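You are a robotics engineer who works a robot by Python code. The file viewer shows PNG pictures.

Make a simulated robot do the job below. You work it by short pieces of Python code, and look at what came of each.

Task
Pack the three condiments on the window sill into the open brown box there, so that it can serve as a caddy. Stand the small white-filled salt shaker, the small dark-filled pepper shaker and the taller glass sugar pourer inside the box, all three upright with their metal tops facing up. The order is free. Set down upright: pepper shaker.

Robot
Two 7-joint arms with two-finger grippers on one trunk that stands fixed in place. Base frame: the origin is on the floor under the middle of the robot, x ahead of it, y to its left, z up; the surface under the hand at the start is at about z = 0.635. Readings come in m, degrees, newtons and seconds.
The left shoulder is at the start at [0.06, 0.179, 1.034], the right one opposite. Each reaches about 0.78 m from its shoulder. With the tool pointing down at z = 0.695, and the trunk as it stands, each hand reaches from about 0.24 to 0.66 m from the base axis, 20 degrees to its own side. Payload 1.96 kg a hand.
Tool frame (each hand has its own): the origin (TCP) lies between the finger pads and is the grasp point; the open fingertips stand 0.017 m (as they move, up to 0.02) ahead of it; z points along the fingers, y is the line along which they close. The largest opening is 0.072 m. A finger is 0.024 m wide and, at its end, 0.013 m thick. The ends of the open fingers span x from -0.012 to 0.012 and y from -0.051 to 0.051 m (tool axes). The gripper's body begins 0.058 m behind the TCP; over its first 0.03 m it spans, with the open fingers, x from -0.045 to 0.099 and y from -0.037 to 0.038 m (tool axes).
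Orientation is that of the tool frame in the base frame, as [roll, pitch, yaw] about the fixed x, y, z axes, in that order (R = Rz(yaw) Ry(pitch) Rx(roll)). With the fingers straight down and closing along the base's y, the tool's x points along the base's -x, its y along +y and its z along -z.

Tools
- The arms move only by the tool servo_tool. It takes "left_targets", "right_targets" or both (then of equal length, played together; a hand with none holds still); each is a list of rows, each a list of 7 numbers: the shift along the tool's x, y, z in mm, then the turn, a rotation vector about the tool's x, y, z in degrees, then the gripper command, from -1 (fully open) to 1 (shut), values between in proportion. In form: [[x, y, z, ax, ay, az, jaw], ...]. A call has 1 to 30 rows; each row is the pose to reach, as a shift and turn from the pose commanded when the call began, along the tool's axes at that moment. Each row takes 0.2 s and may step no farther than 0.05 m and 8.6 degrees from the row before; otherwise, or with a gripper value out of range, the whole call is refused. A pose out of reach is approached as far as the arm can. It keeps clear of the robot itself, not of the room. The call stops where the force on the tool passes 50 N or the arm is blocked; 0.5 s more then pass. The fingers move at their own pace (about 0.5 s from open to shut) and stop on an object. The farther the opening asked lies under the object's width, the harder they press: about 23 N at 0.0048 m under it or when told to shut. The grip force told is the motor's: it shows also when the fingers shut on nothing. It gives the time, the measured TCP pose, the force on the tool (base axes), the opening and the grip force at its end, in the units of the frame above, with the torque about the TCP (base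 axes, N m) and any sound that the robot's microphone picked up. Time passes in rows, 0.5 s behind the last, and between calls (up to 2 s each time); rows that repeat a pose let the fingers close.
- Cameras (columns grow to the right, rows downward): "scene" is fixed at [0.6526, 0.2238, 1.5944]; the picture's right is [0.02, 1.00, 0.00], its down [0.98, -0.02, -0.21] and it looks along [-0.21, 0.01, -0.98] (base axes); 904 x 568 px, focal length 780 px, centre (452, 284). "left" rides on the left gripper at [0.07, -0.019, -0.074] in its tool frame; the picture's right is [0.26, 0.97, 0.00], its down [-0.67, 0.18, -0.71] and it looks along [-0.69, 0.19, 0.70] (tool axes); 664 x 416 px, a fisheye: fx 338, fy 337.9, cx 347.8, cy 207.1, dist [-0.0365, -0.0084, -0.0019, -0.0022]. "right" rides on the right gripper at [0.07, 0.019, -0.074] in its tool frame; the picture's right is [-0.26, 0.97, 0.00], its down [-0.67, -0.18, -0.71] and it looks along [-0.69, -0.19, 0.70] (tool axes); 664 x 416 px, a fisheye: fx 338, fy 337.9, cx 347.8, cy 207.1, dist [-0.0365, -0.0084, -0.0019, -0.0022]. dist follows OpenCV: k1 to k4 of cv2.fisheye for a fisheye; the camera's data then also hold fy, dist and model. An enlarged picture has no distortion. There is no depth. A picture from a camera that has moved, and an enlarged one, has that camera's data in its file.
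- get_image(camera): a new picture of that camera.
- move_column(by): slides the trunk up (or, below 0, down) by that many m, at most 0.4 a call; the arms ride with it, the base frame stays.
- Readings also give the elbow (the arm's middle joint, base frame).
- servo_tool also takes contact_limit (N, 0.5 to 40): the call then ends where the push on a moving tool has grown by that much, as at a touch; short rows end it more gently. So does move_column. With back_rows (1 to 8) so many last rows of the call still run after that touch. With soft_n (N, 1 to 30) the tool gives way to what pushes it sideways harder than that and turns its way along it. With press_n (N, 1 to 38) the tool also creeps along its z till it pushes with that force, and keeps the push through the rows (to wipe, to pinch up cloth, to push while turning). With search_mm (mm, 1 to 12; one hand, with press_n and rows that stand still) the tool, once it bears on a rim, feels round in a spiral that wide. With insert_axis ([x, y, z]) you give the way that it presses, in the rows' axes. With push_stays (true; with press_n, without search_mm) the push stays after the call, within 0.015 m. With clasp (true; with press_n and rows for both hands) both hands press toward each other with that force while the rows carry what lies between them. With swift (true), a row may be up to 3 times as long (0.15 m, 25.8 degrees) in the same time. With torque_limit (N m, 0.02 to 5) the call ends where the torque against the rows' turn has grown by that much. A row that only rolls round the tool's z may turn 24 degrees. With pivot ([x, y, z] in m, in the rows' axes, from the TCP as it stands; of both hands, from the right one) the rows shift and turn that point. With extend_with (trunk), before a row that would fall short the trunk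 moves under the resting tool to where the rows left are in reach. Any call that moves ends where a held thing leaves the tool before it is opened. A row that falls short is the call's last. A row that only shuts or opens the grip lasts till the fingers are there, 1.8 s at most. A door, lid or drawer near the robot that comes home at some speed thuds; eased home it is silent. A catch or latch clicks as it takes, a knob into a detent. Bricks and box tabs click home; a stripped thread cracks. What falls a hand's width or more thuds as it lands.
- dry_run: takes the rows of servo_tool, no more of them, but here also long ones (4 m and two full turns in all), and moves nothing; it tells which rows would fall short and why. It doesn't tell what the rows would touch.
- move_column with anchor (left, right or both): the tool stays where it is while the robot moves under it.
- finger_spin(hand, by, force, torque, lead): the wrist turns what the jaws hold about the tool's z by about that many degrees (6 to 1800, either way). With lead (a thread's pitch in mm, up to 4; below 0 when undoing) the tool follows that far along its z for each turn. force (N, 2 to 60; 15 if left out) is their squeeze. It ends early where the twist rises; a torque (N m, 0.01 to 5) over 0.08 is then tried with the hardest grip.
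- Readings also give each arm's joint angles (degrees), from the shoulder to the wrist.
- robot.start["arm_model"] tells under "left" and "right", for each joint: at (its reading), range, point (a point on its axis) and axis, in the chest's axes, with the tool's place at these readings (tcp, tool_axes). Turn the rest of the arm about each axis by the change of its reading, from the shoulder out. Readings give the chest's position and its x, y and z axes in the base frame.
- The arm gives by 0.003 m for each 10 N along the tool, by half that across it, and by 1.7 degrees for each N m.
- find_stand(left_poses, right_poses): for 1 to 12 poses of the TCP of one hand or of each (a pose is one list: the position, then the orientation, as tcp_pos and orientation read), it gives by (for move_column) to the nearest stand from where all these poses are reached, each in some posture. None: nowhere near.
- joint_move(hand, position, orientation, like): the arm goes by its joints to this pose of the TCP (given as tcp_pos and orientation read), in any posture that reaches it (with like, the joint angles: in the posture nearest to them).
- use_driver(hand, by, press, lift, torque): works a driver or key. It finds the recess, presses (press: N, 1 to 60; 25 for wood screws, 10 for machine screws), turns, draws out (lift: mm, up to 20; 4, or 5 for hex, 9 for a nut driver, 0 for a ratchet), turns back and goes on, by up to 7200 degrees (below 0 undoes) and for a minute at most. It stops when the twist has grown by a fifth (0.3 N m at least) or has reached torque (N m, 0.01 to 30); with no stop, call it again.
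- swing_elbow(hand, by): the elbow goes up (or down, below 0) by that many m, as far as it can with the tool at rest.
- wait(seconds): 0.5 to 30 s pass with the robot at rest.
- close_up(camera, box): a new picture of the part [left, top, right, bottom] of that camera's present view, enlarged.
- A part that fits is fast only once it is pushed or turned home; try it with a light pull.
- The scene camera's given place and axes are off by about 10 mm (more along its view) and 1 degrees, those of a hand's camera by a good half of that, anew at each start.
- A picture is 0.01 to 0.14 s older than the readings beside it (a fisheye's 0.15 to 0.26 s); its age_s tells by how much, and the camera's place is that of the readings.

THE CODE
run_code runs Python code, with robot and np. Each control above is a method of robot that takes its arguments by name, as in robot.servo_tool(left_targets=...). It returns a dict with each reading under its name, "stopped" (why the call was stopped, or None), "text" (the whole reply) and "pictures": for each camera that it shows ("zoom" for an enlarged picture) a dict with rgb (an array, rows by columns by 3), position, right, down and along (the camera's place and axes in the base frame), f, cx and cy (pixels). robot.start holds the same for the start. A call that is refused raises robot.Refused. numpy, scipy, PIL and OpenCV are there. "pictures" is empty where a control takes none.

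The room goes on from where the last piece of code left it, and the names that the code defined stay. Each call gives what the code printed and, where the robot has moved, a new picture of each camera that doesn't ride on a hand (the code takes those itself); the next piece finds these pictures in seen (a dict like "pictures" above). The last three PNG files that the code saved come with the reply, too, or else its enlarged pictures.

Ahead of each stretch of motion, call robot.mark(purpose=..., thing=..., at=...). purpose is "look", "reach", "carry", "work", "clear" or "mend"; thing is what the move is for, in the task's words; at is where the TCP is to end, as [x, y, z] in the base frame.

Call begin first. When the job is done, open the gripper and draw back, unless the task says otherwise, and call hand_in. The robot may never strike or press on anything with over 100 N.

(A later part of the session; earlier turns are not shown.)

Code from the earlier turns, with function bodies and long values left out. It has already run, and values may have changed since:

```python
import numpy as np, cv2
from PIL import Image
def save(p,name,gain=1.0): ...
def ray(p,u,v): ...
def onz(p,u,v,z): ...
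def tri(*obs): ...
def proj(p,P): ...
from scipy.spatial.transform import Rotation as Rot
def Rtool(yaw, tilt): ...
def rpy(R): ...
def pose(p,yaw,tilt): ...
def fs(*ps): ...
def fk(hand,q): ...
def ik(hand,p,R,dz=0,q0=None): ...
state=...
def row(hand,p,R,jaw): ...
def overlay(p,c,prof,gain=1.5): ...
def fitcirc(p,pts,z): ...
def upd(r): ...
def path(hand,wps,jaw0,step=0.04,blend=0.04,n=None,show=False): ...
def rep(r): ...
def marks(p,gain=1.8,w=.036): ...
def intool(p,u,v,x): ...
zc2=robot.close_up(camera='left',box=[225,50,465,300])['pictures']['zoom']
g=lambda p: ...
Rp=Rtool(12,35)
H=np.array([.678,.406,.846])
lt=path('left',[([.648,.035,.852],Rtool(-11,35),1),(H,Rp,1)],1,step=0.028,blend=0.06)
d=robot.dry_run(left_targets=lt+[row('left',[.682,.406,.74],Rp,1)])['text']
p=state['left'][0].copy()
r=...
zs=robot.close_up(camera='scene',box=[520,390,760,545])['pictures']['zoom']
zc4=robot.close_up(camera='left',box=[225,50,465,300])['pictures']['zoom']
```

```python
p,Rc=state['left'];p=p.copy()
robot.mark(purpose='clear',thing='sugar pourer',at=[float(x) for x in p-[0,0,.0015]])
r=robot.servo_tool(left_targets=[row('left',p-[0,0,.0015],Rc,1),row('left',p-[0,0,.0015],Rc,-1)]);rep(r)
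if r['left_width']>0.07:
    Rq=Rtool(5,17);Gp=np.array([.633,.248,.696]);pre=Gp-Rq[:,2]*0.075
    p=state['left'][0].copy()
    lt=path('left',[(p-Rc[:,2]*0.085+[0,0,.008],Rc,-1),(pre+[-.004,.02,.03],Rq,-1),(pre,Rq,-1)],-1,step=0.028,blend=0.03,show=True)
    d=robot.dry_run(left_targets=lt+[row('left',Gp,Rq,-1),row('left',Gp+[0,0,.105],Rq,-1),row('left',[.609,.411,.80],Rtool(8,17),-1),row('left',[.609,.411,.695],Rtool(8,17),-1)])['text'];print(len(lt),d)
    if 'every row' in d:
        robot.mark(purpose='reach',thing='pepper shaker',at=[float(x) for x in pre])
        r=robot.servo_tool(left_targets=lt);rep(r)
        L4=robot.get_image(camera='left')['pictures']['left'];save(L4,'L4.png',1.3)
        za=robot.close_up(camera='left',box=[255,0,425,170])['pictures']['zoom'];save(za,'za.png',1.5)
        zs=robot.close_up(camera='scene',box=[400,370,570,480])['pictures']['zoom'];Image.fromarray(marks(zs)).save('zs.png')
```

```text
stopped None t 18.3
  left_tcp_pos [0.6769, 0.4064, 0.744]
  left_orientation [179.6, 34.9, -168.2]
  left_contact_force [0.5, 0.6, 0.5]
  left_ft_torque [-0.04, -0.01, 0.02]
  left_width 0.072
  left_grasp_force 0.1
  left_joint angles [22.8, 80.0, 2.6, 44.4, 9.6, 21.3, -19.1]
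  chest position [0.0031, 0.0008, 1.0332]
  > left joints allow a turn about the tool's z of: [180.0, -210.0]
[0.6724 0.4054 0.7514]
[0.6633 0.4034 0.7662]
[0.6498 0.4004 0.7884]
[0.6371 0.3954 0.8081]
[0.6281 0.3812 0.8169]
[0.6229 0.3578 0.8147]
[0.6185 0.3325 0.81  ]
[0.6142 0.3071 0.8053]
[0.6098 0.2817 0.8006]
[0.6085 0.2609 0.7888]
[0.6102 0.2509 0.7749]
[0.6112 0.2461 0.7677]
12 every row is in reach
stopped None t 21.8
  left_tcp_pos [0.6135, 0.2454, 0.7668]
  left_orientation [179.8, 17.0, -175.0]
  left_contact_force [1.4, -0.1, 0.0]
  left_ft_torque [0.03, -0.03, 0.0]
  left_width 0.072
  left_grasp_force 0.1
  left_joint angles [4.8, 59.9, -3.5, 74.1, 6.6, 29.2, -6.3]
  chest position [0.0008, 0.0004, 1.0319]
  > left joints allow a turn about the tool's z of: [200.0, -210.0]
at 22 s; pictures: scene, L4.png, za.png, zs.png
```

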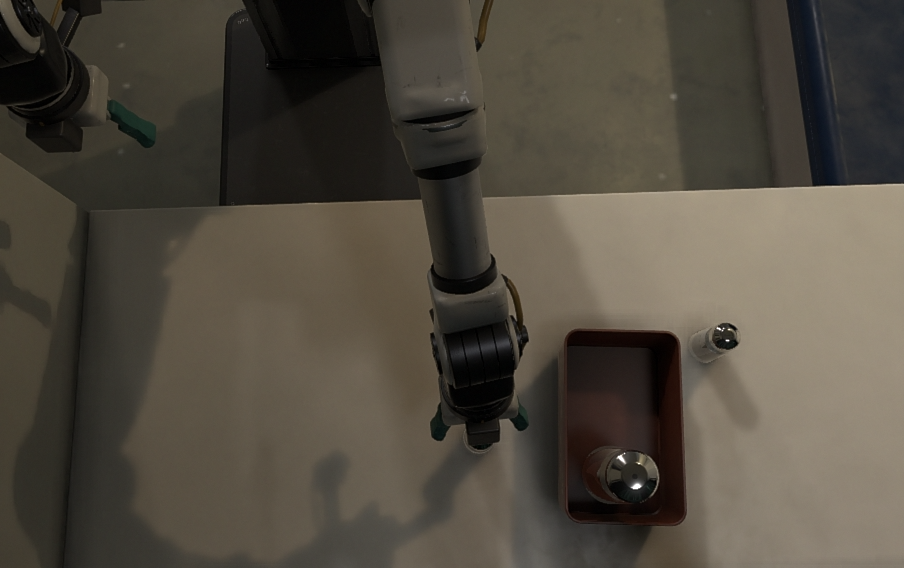

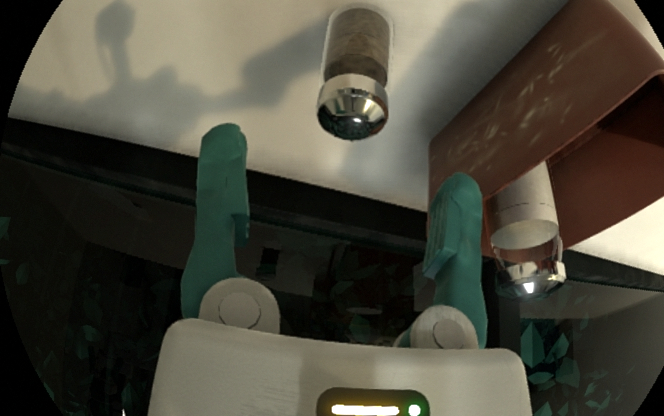

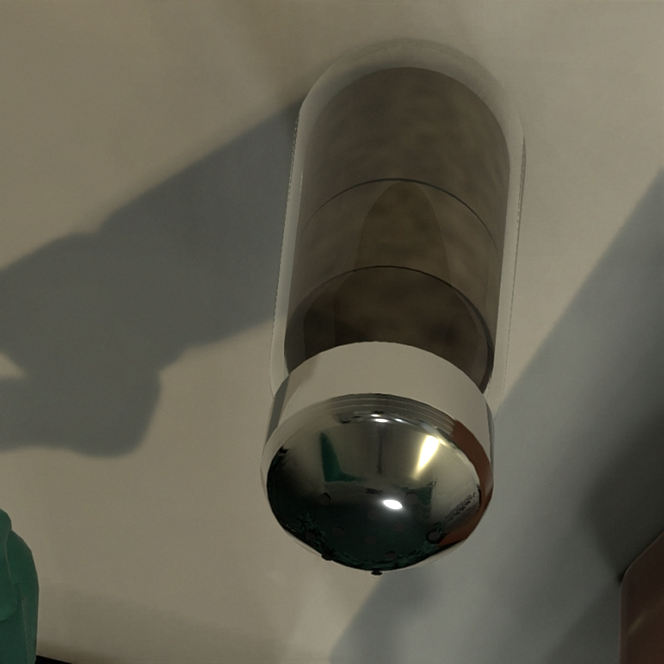

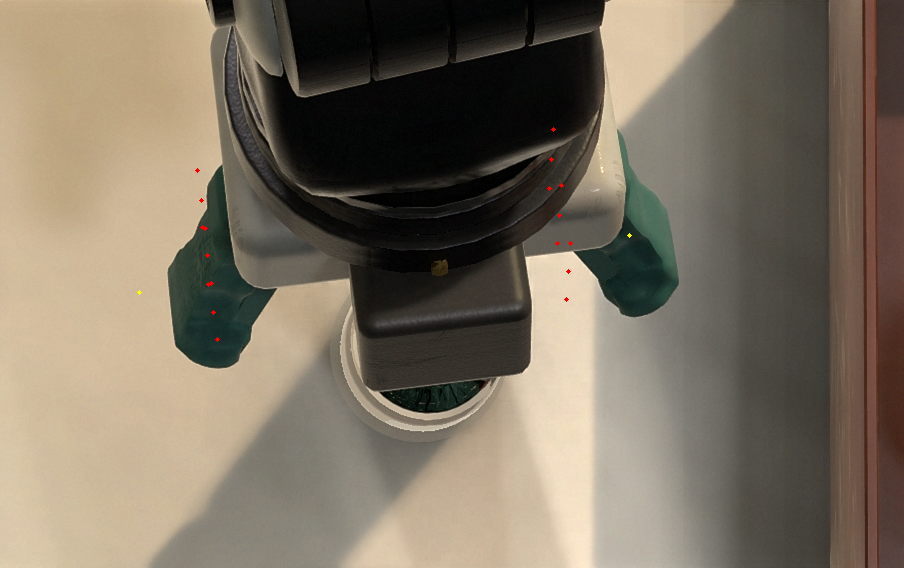

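```python
print('base',fitcirc(za,[(302,105),(325,70),(365,45),(415,38),(465,55),(505,92),(524,135)],.635))
for z in (.692,.696,.70): print(z,fitcirc(za,[(290,372),(320,351),(375,341),(430,352),(470,379),(488,405)],z))
for z in (.712,.716,.72): print(z,onz(za,374,528,z))
print('rim pts',[onz(L4,*uv,z) for uv in ((600,117),(540,164)) for z in (.71,.72)], 'floor pts',onz(L4,500,67,.635),onz(L4,440,130,.635))
zb2=robot.close_up(camera='scene',box=[460,315,800,535])['pictures']['zoom'];save(zb2,'zb.png',2.0)
```

```text
base (array([0.6341, 0.2512, 0.0206]), np.float64(0.00017442013367591214))
0.692 (array([0.6418, 0.2531, 0.0177]), np.float64(9.713360904135826e-05))
0.696 (array([0.6381, 0.2521, 0.0172]), np.float64(9.401535512693071e-05))
0.7 (array([0.6344, 0.251 , 0.0166]), np.float64(9.089710119893069e-05))
0.712 [0.6404 0.2532 0.712 ]
0.716 [0.636  0.2519 0.716 ]
0.72 [0.6317 0.2506 0.72  ]
rim pts [array([0.5712, 0.3591, 0.71  ]), array([0.567, 0.346, 0.72 ]), array([0.6196, 0.3589, 0.71  ]), array([0.6108, 0.3458, 0.72  ])] floor pts [0.6168 0.3459 0.635 ] [0.6948 0.3437 0.635 ]
at 22 s; pictures: zb.png
```

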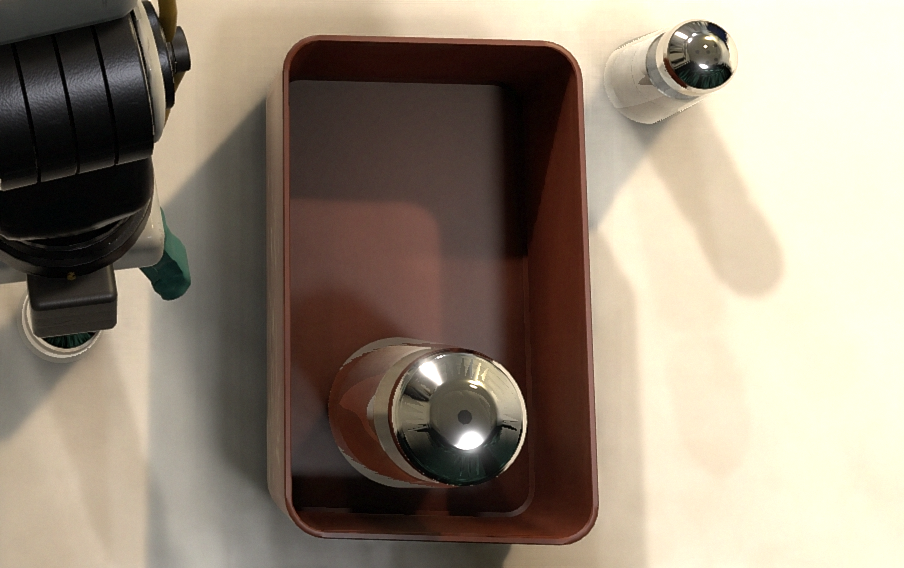

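```python
Rq=Rtool(5,16);Gp=np.array([.633,.2488,.698])
d=robot.dry_run(left_targets=[row('left',Gp,Rq,-1),row('left',Gp+[0,0,.11],Rq,-1),row('left',[.608,.410,.808],Rtool(6,16),-1),row('left',[.608,.410,.695],Rtool(6,16),-1)])['text'];print(d)
if 'every row' in d:
    robot.mark(purpose='reach',thing='pepper shaker',at=[float(x) for x in Gp])
    r=robot.servo_tool(left_targets=path('left',[(Gp,Rq,-0.6)],-1,step=0.022));rep(r)
    r=robot.servo_tool(left_targets=[[0,0,0,0,0,0,1]]);rep(r)
    L5=robot.get_image(camera='left')['pictures']['left'];save(L5,'L5.png',1.4)
    zp1=robot.close_up(camera='left',box=[225,30,485,300])['pictures']['zoom'];save(zp1,'zp1.png',1.7)
```

```text
every row is in reach
stopped None t 23.6
  left_tcp_pos [0.6322, 0.2495, 0.6971]
  left_orientation [-179.7, 16.0, -174.8]
  left_contact_force [-0.3, 0.0, -0.3]
  left_ft_torque [-0.05, 0.04, -0.02]
  left_width 0.0585
  left_grasp_force 0.1
  left_joint angles [5.8, 75.6, -3.0, 57.4, 6.7, 31.1, -6.3]
  chest position [0.0009, 0.0005, 1.0319]
  > left joints allow a turn about the tool's z of: [190.0, -200.0]
stopped None t 24.5
  left_tcp_pos [0.6316, 0.25, 0.6963]
  left_orientation [-179.7, 15.9, -174.8]
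  left_contact_force [0.5, 0.1, 0.4]
  left_ft_torque [0.01, 0.01, -0.02]
  left_width 0.0358
  left_grasp_force 22.8
  left_joint angles [5.8, 75.6, -3.0, 57.3, 6.7, 31.2, -6.2]
  chest position [0.0009, 0.0004, 1.0319]
  > left joints allow a turn about the tool's z of: [190.0, -200.0]
at 25 s; pictures: scene, L5.png, zp1.png
```

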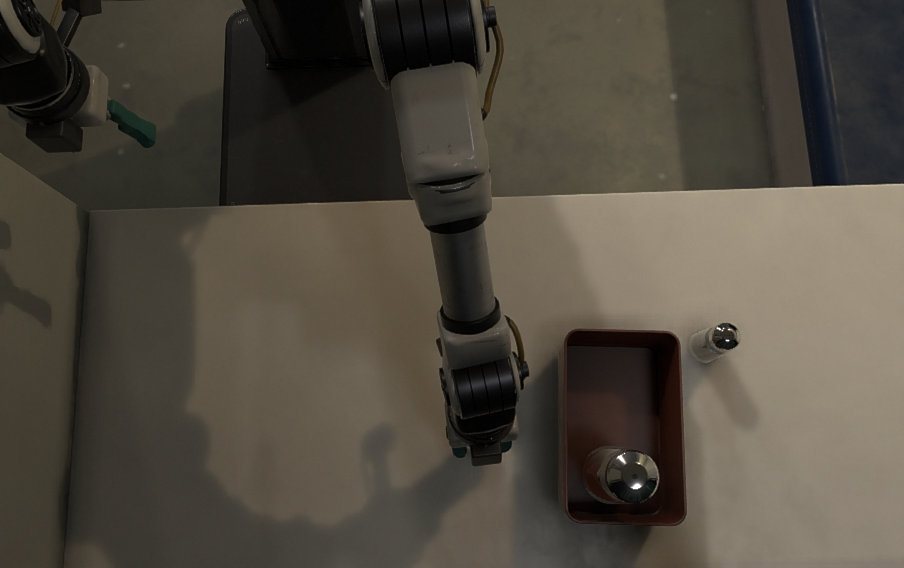

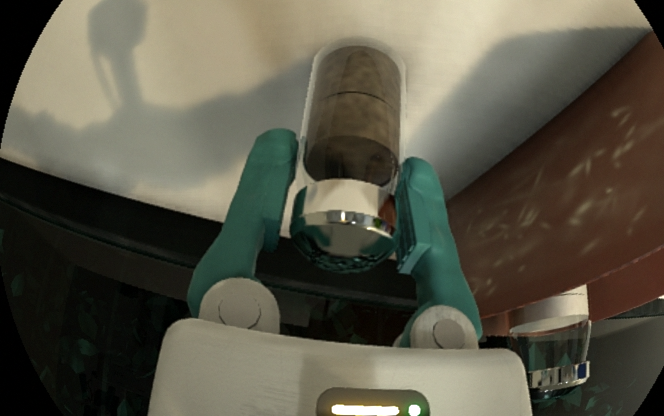

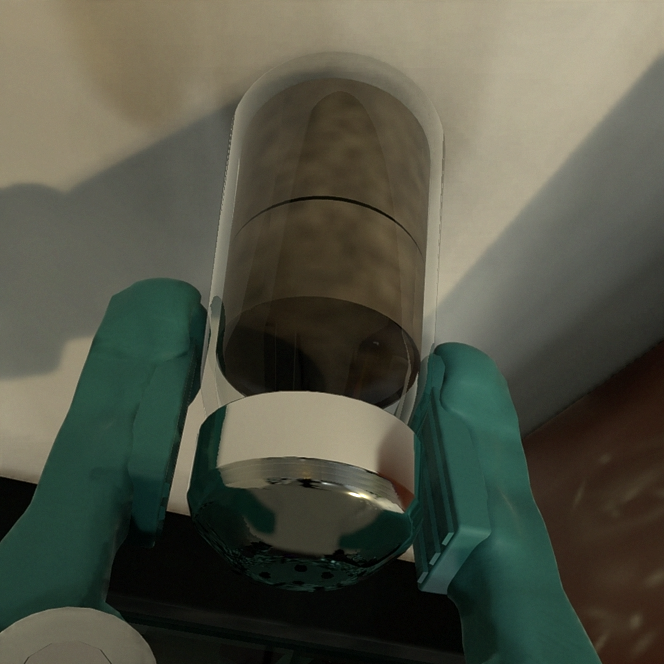

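```python
p,Rc=state['left'];p=p.copy();zg=p[2]
Rpl=Rot.from_euler('z',1,degrees=True).as_matrix()@Rc
T=np.array([.607,.410,zg+.003])
lt=path('left',[([.626,.255,.812],Rc,1),([T[0],T[1],.812],Rpl,1),([T[0],T[1],zg+.018],Rpl,1)],1,step=0.028,blend=0.04)
d=robot.dry_run(left_targets=lt)['text'];print(len(lt),d)
if 'every row' in d:
    robot.mark(purpose='carry',thing='pepper shaker',at=[float(x) for x in T])
    r=robot.servo_tool(left_targets=lt);rep(r)
    zp2=robot.close_up(camera='left',box=[225,30,485,300])['pictures']['zoom'];Image.fromarray(np.hstack([g(zp1),g(zp2)])).save('c.png')
    zr=robot.close_up(camera='right',box=[590,90,664,230])['pictures']['zoom'];save(zr,'zr.png',1.6)
```

```text
16 every row is in reach
stopped None t 28.8
  left_tcp_pos [0.6064, 0.4082, 0.7157]
  left_orientation [180.0, 15.8, -174.0]
  left_contact_force [-0.1, 0.2, -0.8]
  left_ft_torque [0.0, 0.0, 0.0]
  left_width 0.0358
  left_grasp_force 22.6
  left_joint angles [24.5, 77.2, 0.3, 49.7, 7.5, 38.1, -23.8]
  chest position [0.002, 0.0008, 1.0338]
  > left joints allow a turn about the tool's z of: [170.0, -210.0]
at 29 s; pictures: scene, c.png, zr.png
```

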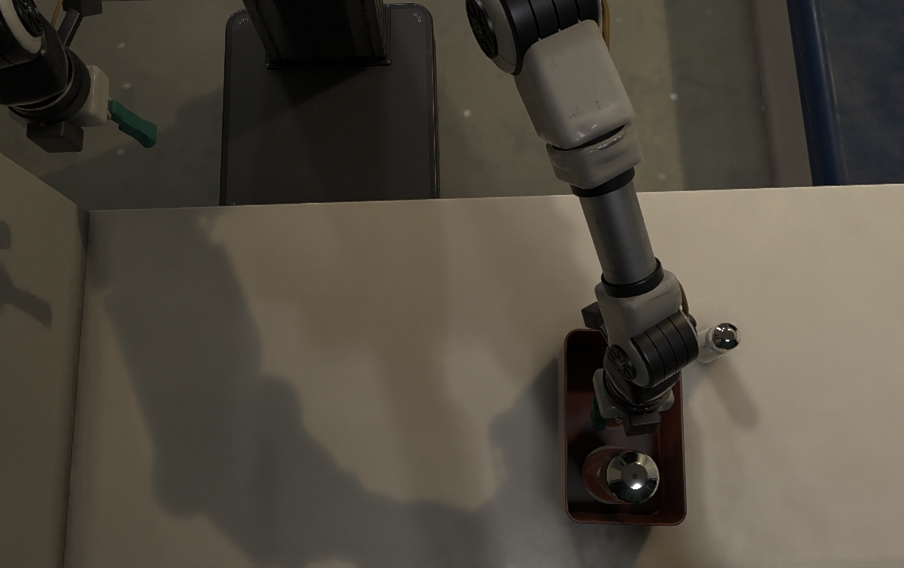

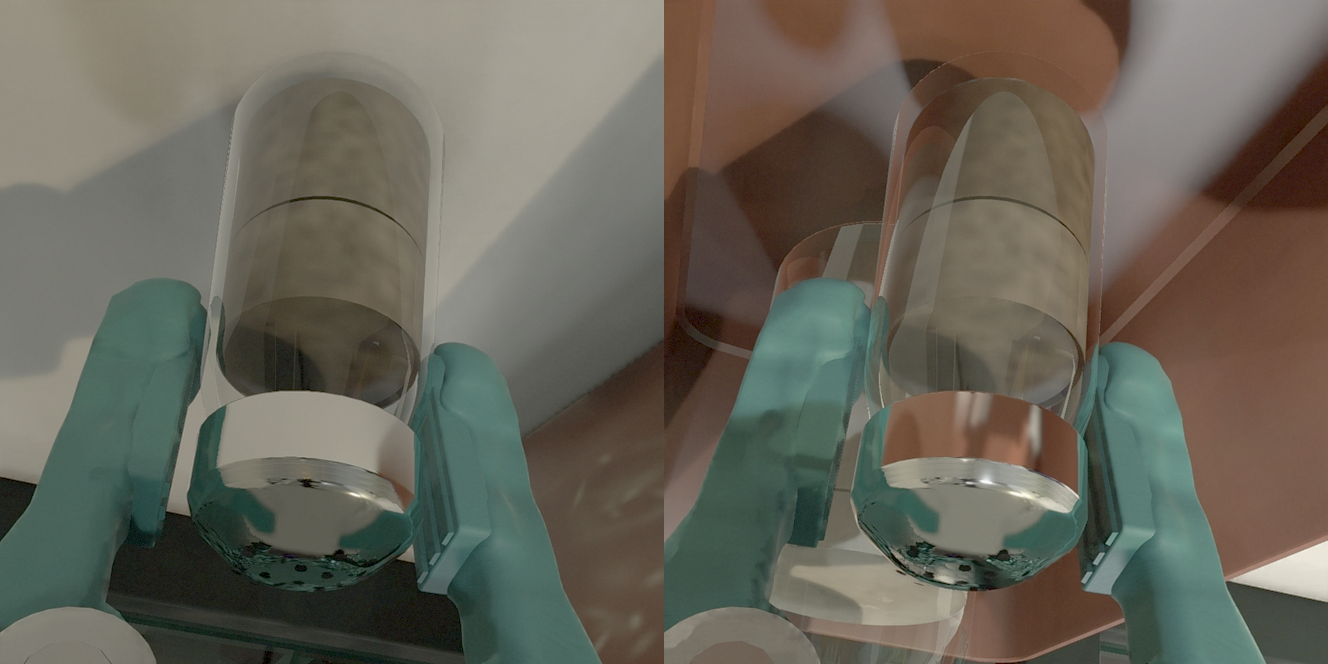

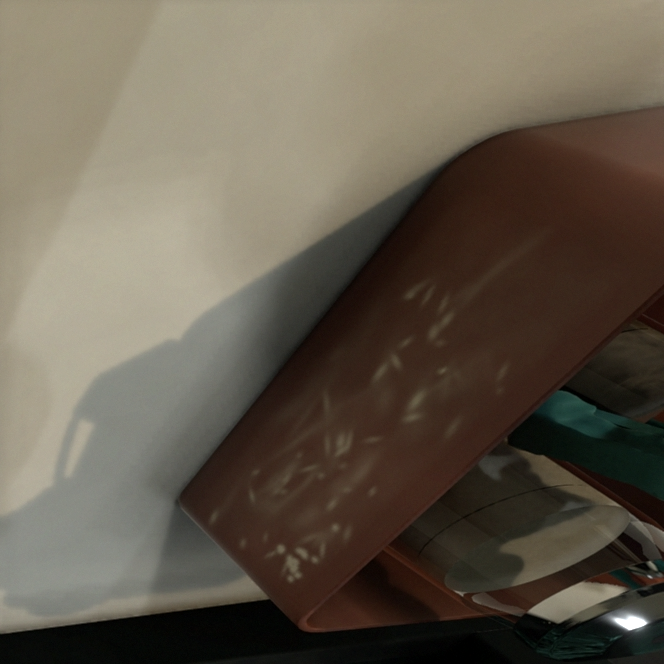

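```python
p,Rc=state['left'];p=p.copy()
robot.mark(purpose='carry',thing='pepper shaker',at=[float(x) for x in T])
r=robot.servo_tool(left_targets=[row('left',[p[0]+min(.002,.0005*(i+1)),p[1],z],Rc,1) for i,z in enumerate(np.arange(p[2]-.002,.690,-.002))],contact_limit=2.5);rep(r)
zp2=robot.close_up(camera='left',box=[225,30,485,300])['pictures']['zoom'];Image.fromarray(np.hstack([g(zp1),g(zp2)])).save('c.png')
```

```text
stopped stopped in row 10 (left hand): the force on the tool changed by as much as was asked; the commanded pose now lies on the row's line, as far along as the tool got t 31.4
  left_tcp_pos [0.6091, 0.4094, 0.6994]
  left_orientation [-179.9, 15.8, -174.0]
  left_contact_force [0.2, -0.1, -1.5]
  left_ft_torque [-0.02, 0.04, -0.02]
  left_width 0.0358
  left_grasp_force 22.5
  left_joint angles [24.4, 81.0, 0.3, 45.5, 7.4, 38.5, -23.6]
  chest position [0.0019, 0.0008, 1.0337]
  > left joints allow a turn about the tool's z of: [170.0, -210.0]
  > stopped in row 10 (left hand): the force on the tool changed by as much as was asked; the commanded pose now lies on the row's line, as far along as the tool got
at 31 s; pictures: scene, c.png
```

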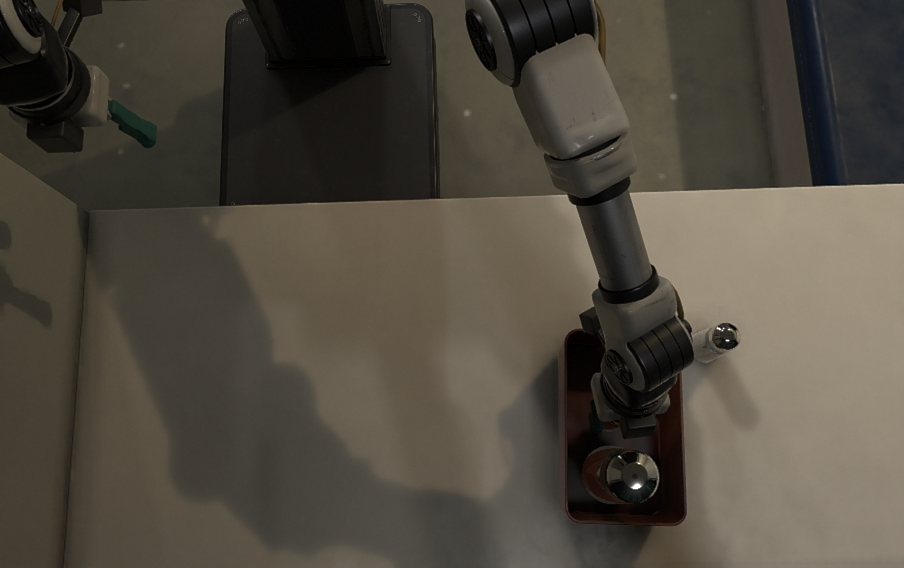

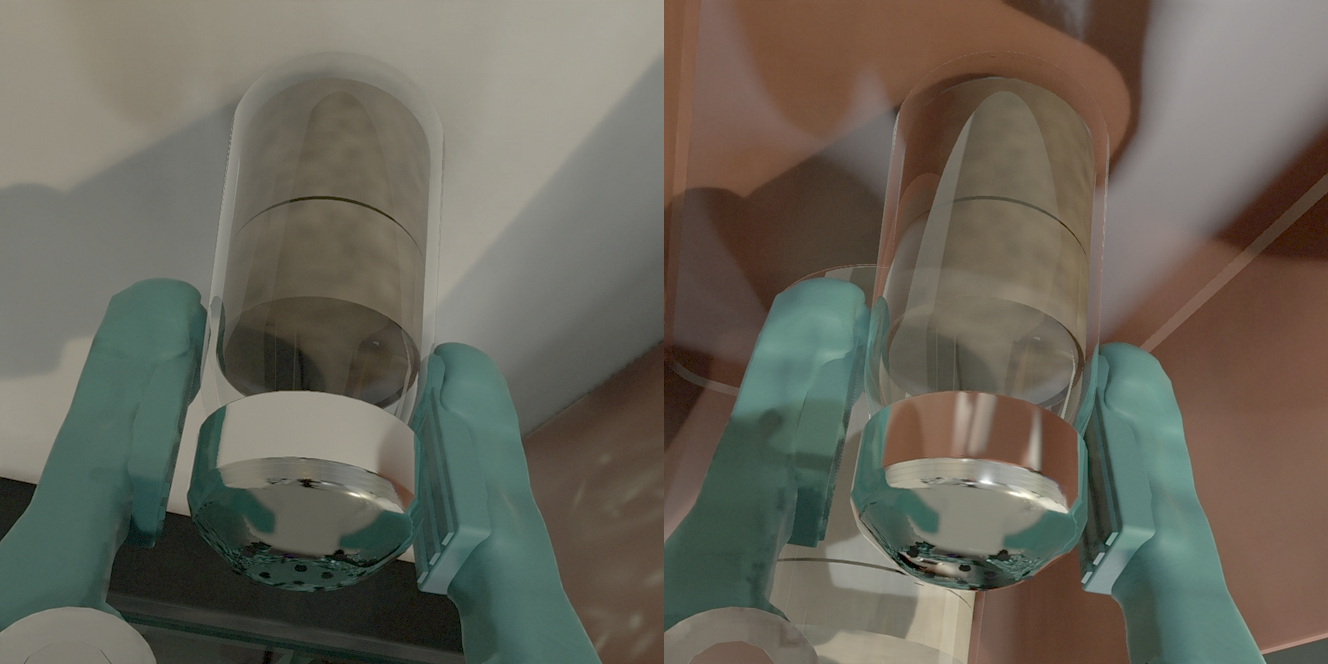

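```python
p,Rc=state['left'];p=p.copy()
robot.mark(purpose='clear',thing='pepper shaker',at=[float(x) for x in p])
r=robot.servo_tool(left_targets=[row('left',p-[0,0,.0007],Rc,-0.55)]);rep(r)
if r['left_width']>0.05:
    Rq=Rtool(38,16);Gt=np.array([.527,.537,.698]);pre=Gt-Rq[:,2]*0.07
    p=state['left'][0].copy()
    lt=path('left',[(p-Rc[:,2]*0.085,Rc,-.55),(pre-Rq[:,2]*0.022+[0,-.004,0],Rq,-.55),(pre,Rq,-.55)],-.55,step=0.026,blend=0.03,show=True)
    d=robot.dry_run(left_targets=lt+[row('left',Gt,Rq,-1),row('left',Gt+[0,0,.11],Rq,-1),row('left',[.555,.414,.808],Rtool(8,16),-1),row('left',[.555,.414,.695],Rtool(8,16),-1)])['text'];print(len(lt),d)
    if 'every row' in d:
        robot.mark(purpose='reach',thing='salt shaker',at=[float(x) for x in pre])
        r=robot.servo_tool(left_targets=lt);rep(r)
        L6=robot.get_image(camera='left')['pictures']['left'];save(L6,'L6.png',1.1)
        za=robot.close_up(camera='left',box=[255,0,425,170])['pictures']['zoom'];save(za,'za.png',1.4)
        zb2=robot.close_up(camera='scene',box=[500,290,840,535])['pictures']['zoom'];Image.fromarray(marks(zb2,1.8,.028)).save('zb.png')
```

```text
stopped None t 32.1
  left_tcp_pos [0.609, 0.4091, 0.699]
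  left_orientation [179.9, 15.7, -173.9]
  left_contact_force [0.5, -0.1, 0.5]
  left_ft_torque [-0.03, 0.0, 0.0]
  left_width 0.0555
  left_grasp_force 0.0
  left_joint angles [24.4, 81.2, 0.3, 45.3, 7.4, 38.6, -23.6]
  chest position [0.0019, 0.0008, 1.0338]
  > left joints allow a turn about the tool's z of: [170.0, -210.0]
[0.6067 0.4089 0.7073]
[0.602  0.4084 0.7239]
[0.595  0.4077 0.7487]
[0.5873 0.4098 0.7696]
[0.5775 0.4191 0.7803]
[0.5662 0.4346 0.7822]
[0.5546 0.4508 0.783 ]
[0.543  0.467  0.7839]
[0.5314 0.4832 0.7847]
[0.5199 0.4994 0.7855]
[0.5094 0.5151 0.7848]
[0.51   0.5222 0.7732]
[0.5118 0.5251 0.7653]
13 every row is in reach
stopped None t 35.1
  left_tcp_pos [0.511, 0.5254, 0.763]
  left_orientation [-179.6, 16.0, -141.9]
  left_contact_force [0.1, 0.0, -0.7]
  left_ft_torque [-0.01, 0.0, 0.0]
  left_width 0.0555
  left_grasp_force 0.1
  left_joint angles [32.5, 63.4, -8.6, 67.9, 13.3, 33.5, -7.3]
  chest position [0.0017, 0.0012, 1.0338]
  > left joints allow a turn about the tool's z of: [200.0, -200.0]
at 35 s; pictures: scene, L6.png, za.png, zb.png
```

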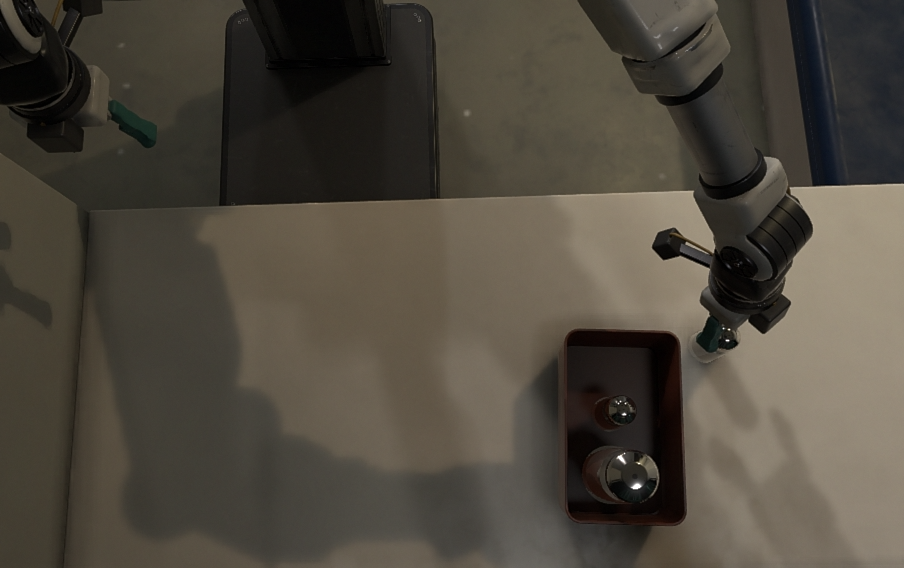

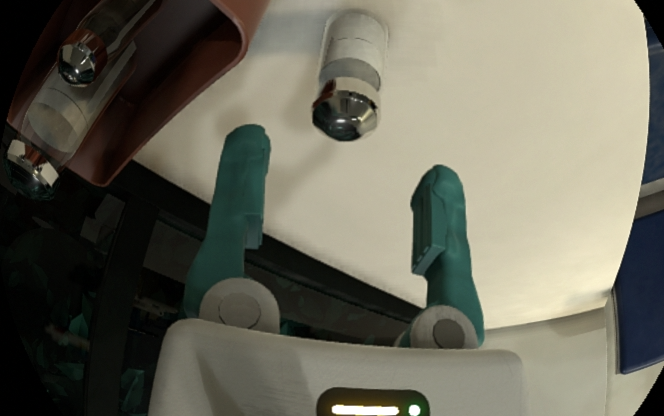

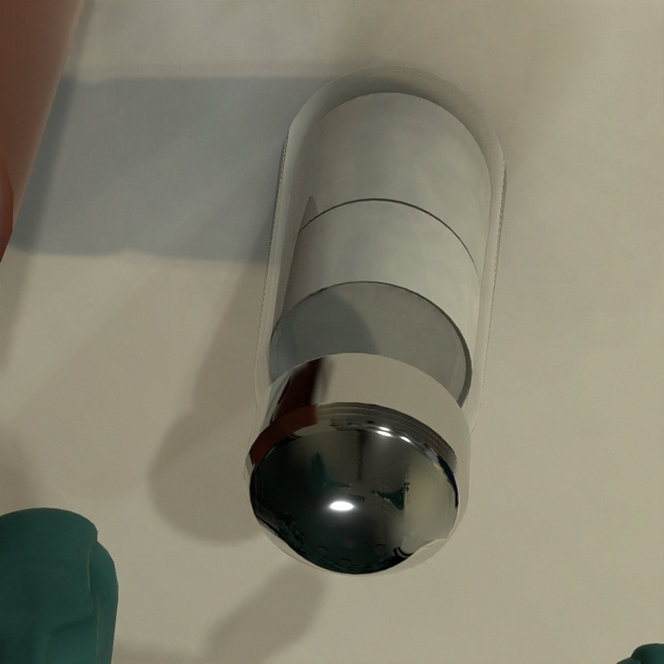

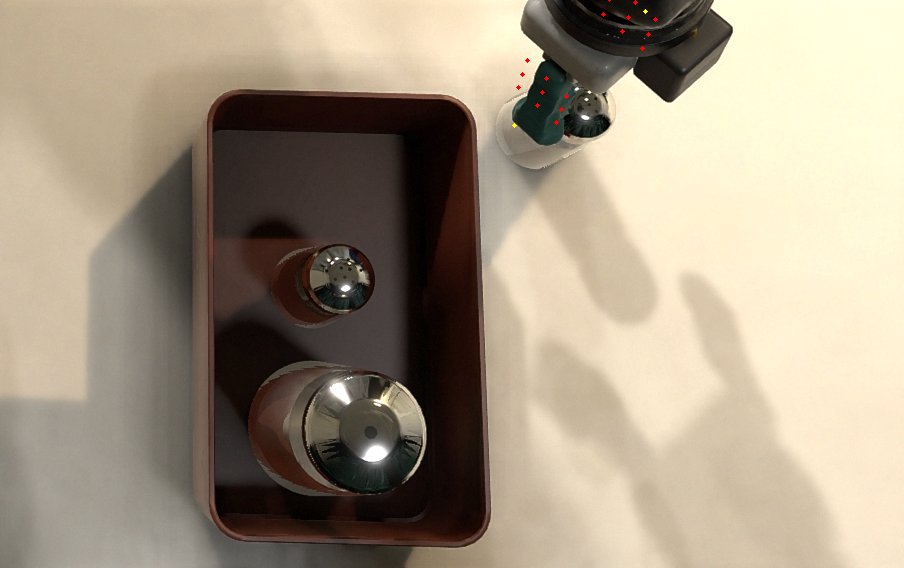

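```python
c,_=fitcirc(za,[(289,128),(310,98),(345,74),(395,64),(445,80),(485,117),(505,160)],.635);print(c,_)
print('pepper scene',onz(zb2,343,277,.721),'near rim inner',onz(zb2,340,99,.72),'rim L',onz(zb2,473,170,.72),'rim R',onz(zb2,213,170,.72))
print('corner',onz(L6,248,50,.72),onz(L6,205,88,.72))
```

```text
[0.5267 0.5393 0.02  ] 0.00020342883336936166
pepper scene [0.6088 0.4142 0.721 ] near rim inner [0.5229 0.4191 0.72  ] rim L [0.5592 0.481  0.72  ] rim R [0.5561 0.3552 0.72  ]
corner [0.5254 0.4822 0.72  ] [0.5541 0.4823 0.72  ]
at 35 s; pictures: none, as the robot has not moved
```

```python
Gt=np.array([.526,.5378,.697])
robot.mark(purpose='reach',thing='salt shaker',at=[float(x) for x in Gt])
r=robot.servo_tool(left_targets=path('left',[(Gt,Rq,-0.55)],-.55,step=0.02));rep(r)
if r['stopped'] is None and np.linalg.norm(r['left_contact_force'])<3:
    r=robot.servo_tool(left_targets=[[0,0,0,0,0,0,1]]);rep(r)
zs1=robot.close_up(camera='left',box=[225,30,485,300])['pictures']['zoom'];Image.fromarray(np.hstack([g(zp1),g(zs1)])).save('c.png')
```

```text
stopped None t 36.7
  left_tcp_pos [0.526, 0.5379, 0.6983]
  left_orientation [180.0, 16.1, -142.1]
  left_contact_force [-0.2, 0.1, -0.1]
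  left_ft_torque [0.0, 0.02, 0.03]
  left_width 0.0555
  left_grasp_force 0.1
  left_joint angles [33.4, 78.9, -8.8, 51.1, 13.2, 34.6, -5.7]
  chest position [0.0016, 0.0011, 1.0338]
  > left joints allow a turn about the tool's z of: [190.0, -190.0]
stopped None t 38.0
  left_tcp_pos [0.5271, 0.5364, 0.6992]
  left_orientation [179.9, 15.8, -142.0]
  left_contact_force [0.3, -0.9, 1.9]
  left_ft_torque [0.01, 0.05, 0.02]
  left_width 0.0363
  left_grasp_force 22.9
  left_joint angles [33.3, 79.0, -8.9, 50.8, 13.1, 35.0, -5.5]
  chest position [0.0019, 0.0016, 1.0333]
  > left joints allow a turn about the tool's z of: [190.0, -190.0]
at 38 s; pictures: scene, c.png
```

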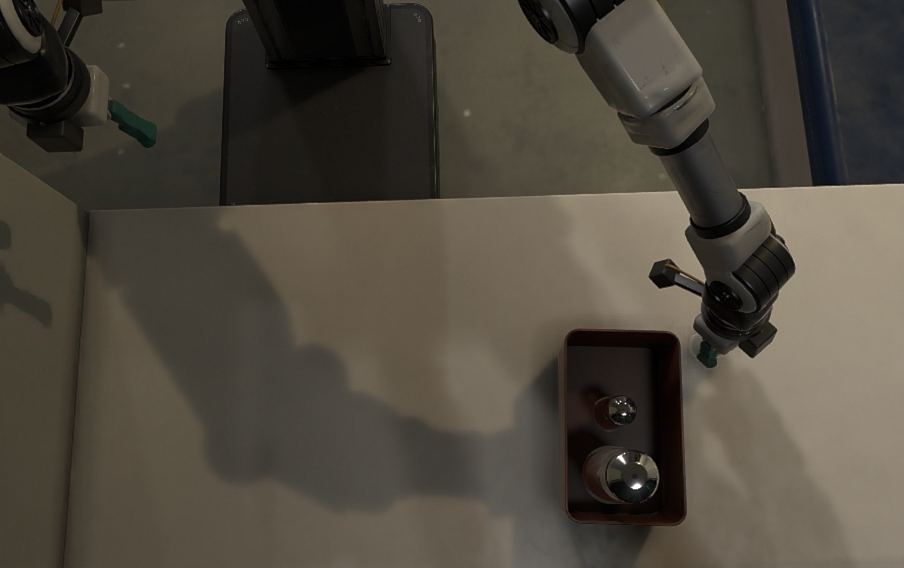

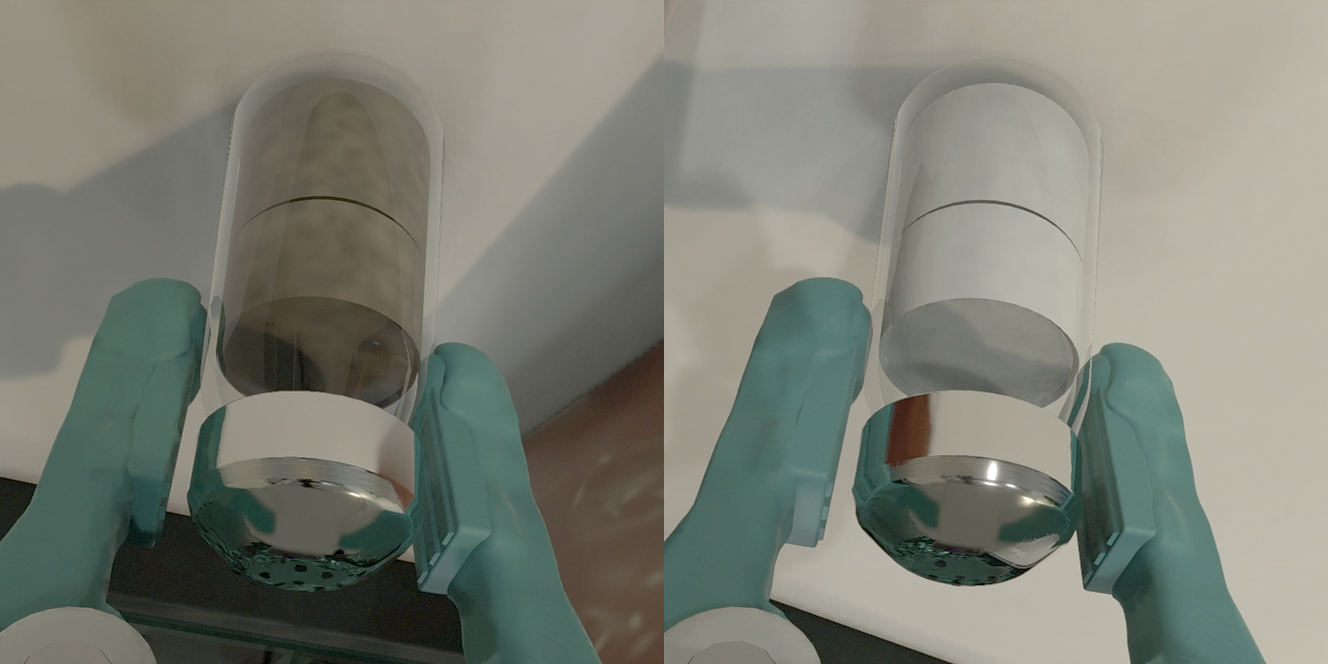

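```python
p,Rc=state['left'];p=p.copy();zg=p[2]
Rpl=Rot.from_euler('z',-26,degrees=True).as_matrix()@Rc
T=np.array([.554,.413,zg+.003])
lt=path('left',[([p[0],p[1],.814],Rot.from_euler('z',-4,degrees=True).as_matrix()@Rc,1),([T[0],T[1],.814],Rpl,1),([T[0],T[1],zg+.018],Rpl,1)],1,step=0.025,blend=0.03)
d=robot.dry_run(left_targets=lt)['text'];print(len(lt),d)
if 'every row' in d:
    robot.mark(purpose='carry',thing='salt shaker',at=[float(x) for x in T])
    r=robot.servo_tool(left_targets=lt);rep(r)
    if r['stopped'] is None and np.linalg.norm(r['left_contact_force'])<3:
        p,Rc=state['left'];p=p.copy()
        r=robot.servo_tool(left_targets=[row('left',[p[0],p[1],z],Rc,1) for z in np.arange(p[2]-.002,.692,-.002)],contact_limit=2.5);rep(r)
    zs2=robot.close_up(camera='left',box=[225,30,485,300])['pictures']['zoom'];Image.fromarray(np.hstack([g(zs1),g(zs2)])).save('c.png')
```

```text
16 every row is in reach
stopped None t 41.7
  left_tcp_pos [0.5539, 0.4146, 0.7165]
  left_orientation [179.9, 16.0, -168.0]
  left_contact_force [0.5, -0.1, -1.9]
  left_ft_torque [0.0, -0.01, 0.01]
  left_width 0.0363
  left_grasp_force 22.9
  left_joint angles [27.0, 66.4, 0.3, 72.1, 8.5, 26.1, -22.1]
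  chest position [0.0023, 0.0016, 1.0333]
  > left joints allow a turn about the tool's z of: [190.0, -220.0]
stopped stopped in row 10 (left hand): the force on the tool changed by as much as was asked; the commanded pose now lies on the row's line, as far along as the tool got t 44.1
  left_tcp_pos [0.5542, 0.415, 0.701]
  left_orientation [179.9, 16.0, -168.0]
  left_contact_force [0.3, -1.4, -1.1]
  left_ft_torque [0.0, 0.02, -0.01]
  left_width 0.0363
  left_grasp_force 22.8
  left_joint angles [27.2, 68.9, 0.4, 70.3, 8.5, 25.4, -22.3]
  chest position [0.0023, 0.0016, 1.0333]
  > left joints allow a turn about the tool's z of: [190.0, -220.0]
  > stopped in row 10 (left hand): the force on the tool changed by as much as was asked; the commanded pose now lies on the row's line, as far along as the tool got
at 44 s; pictures: scene, c.png
```

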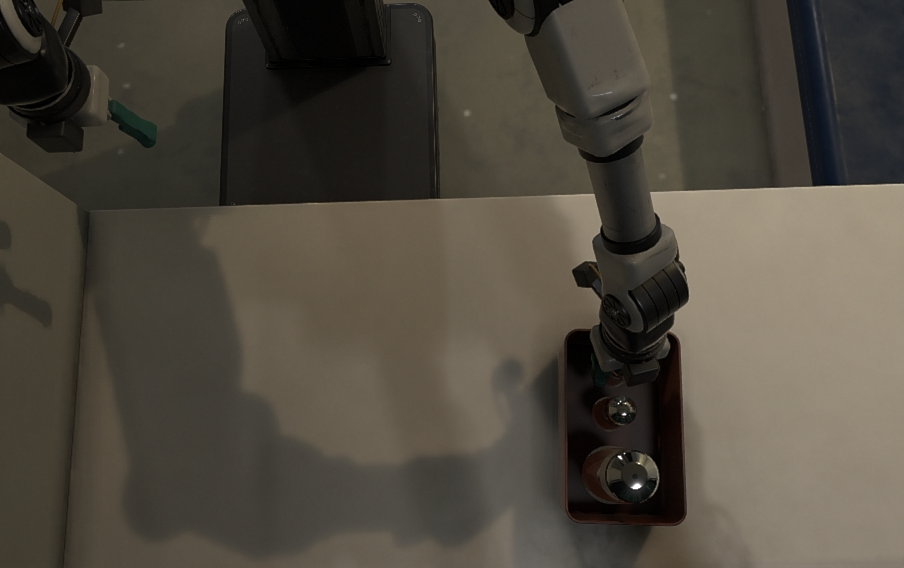

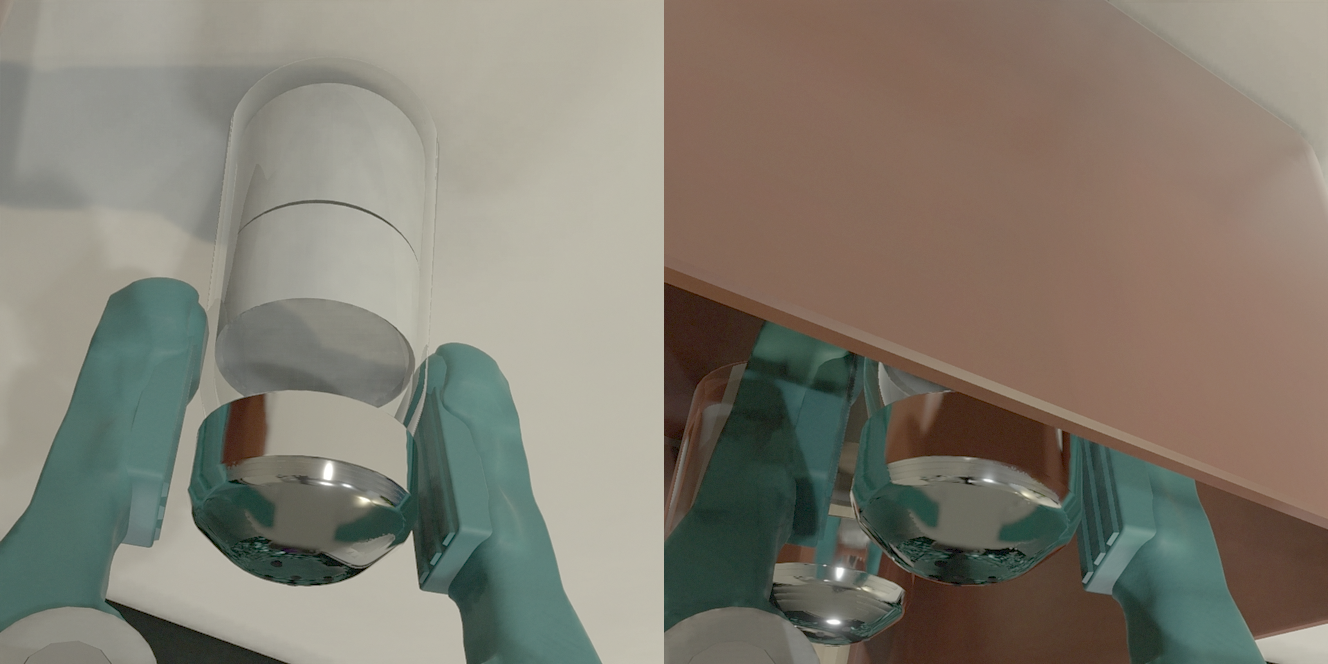

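```python
p,Rc=state['left'];p=p.copy()
E=[.42,.40,.88]
robot.mark(purpose='clear',thing='salt shaker',at=E)
r=robot.servo_tool(left_targets=[row('left',p-[0,0,.0005],Rc,-0.55)]);rep(r)
if r['left_width']>0.05:
    lt=path('left',[(p+[-.008,-.002,.11],Rc,-.55),(E,Rtool(8,5),-1)],-.55,step=0.032,blend=0.04)
    r=robot.servo_tool(left_targets=lt);rep(r)
zb2=robot.close_up(camera='scene',box=[460,315,800,535])['pictures']['zoom'];save(zb2,'zb.png',2.2)
L7=robot.get_image(camera='left')['pictures']['left']
u,v=proj(L7,[.61,.41,.70])
ze=robot.close_up(camera='left',box=[int(u-110),max(0,int(v-110)),int(u+110),int(v+110)])['pictures']['zoom'];save(ze,'ze.png',1.8)
```

```text
stopped None t 44.9
  left_tcp_pos [0.5541, 0.4147, 0.7007]
  left_orientation [179.9, 15.9, -167.9]
  left_contact_force [-0.8, -0.5, 0.0]
  left_ft_torque [0.03, 0.01, 0.01]
  left_width 0.0563
  left_grasp_force 0.0
  left_joint angles [27.2, 68.9, 0.4, 70.3, 8.5, 25.5, -22.3]
  chest position [0.0022, 0.0015, 1.0333]
  > left joints allow a turn about the tool's z of: [190.0, -220.0]
stopped None t 47.4
  left_tcp_pos [0.4191, 0.3991, 0.8798]
  left_orientation [-179.9, 5.3, -172.1]
  left_contact_force [0.2, 0.0, 1.6]
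  left_ft_torque [0.0, -0.01, 0.03]
  left_width 0.072
  left_grasp_force 0.1
  left_joint angles [31.2, 26.9, -1.7, 106.5, 4.6, 41.7, -28.1]
  chest position [0.0017, 0.0014, 1.0333]
  > left joints allow a turn about the tool's z of: [180.0, -230.0]
at 47 s; pictures: scene, zb.png, ze.png
```

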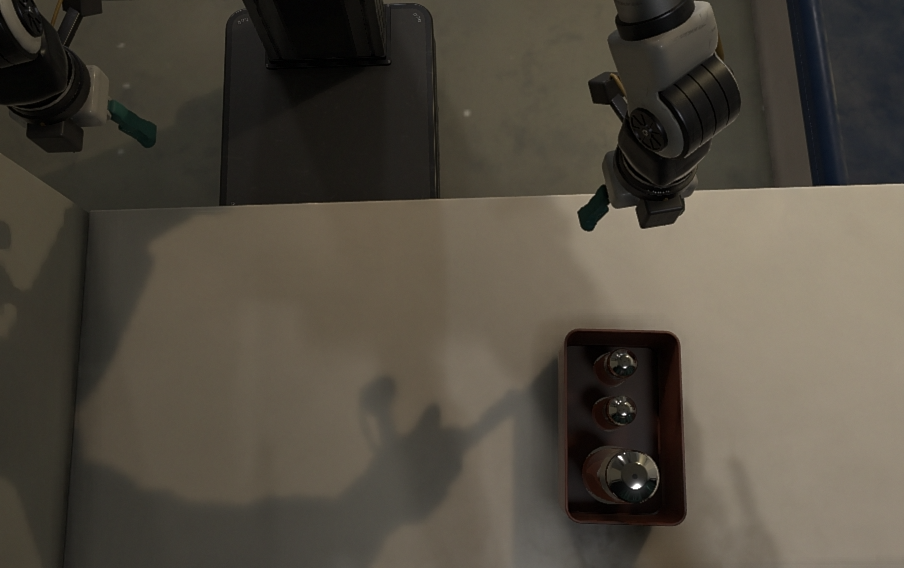

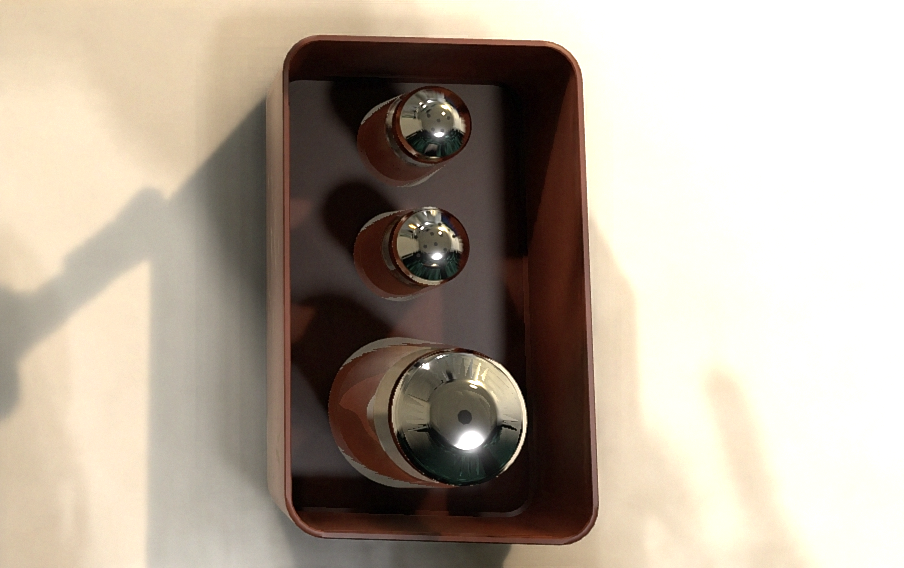

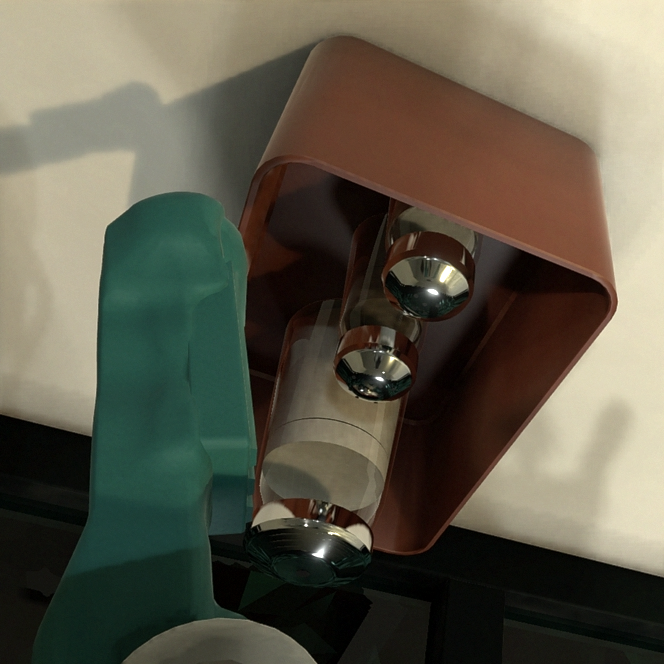

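Request:
hand_in()

```text
Handed in.
```

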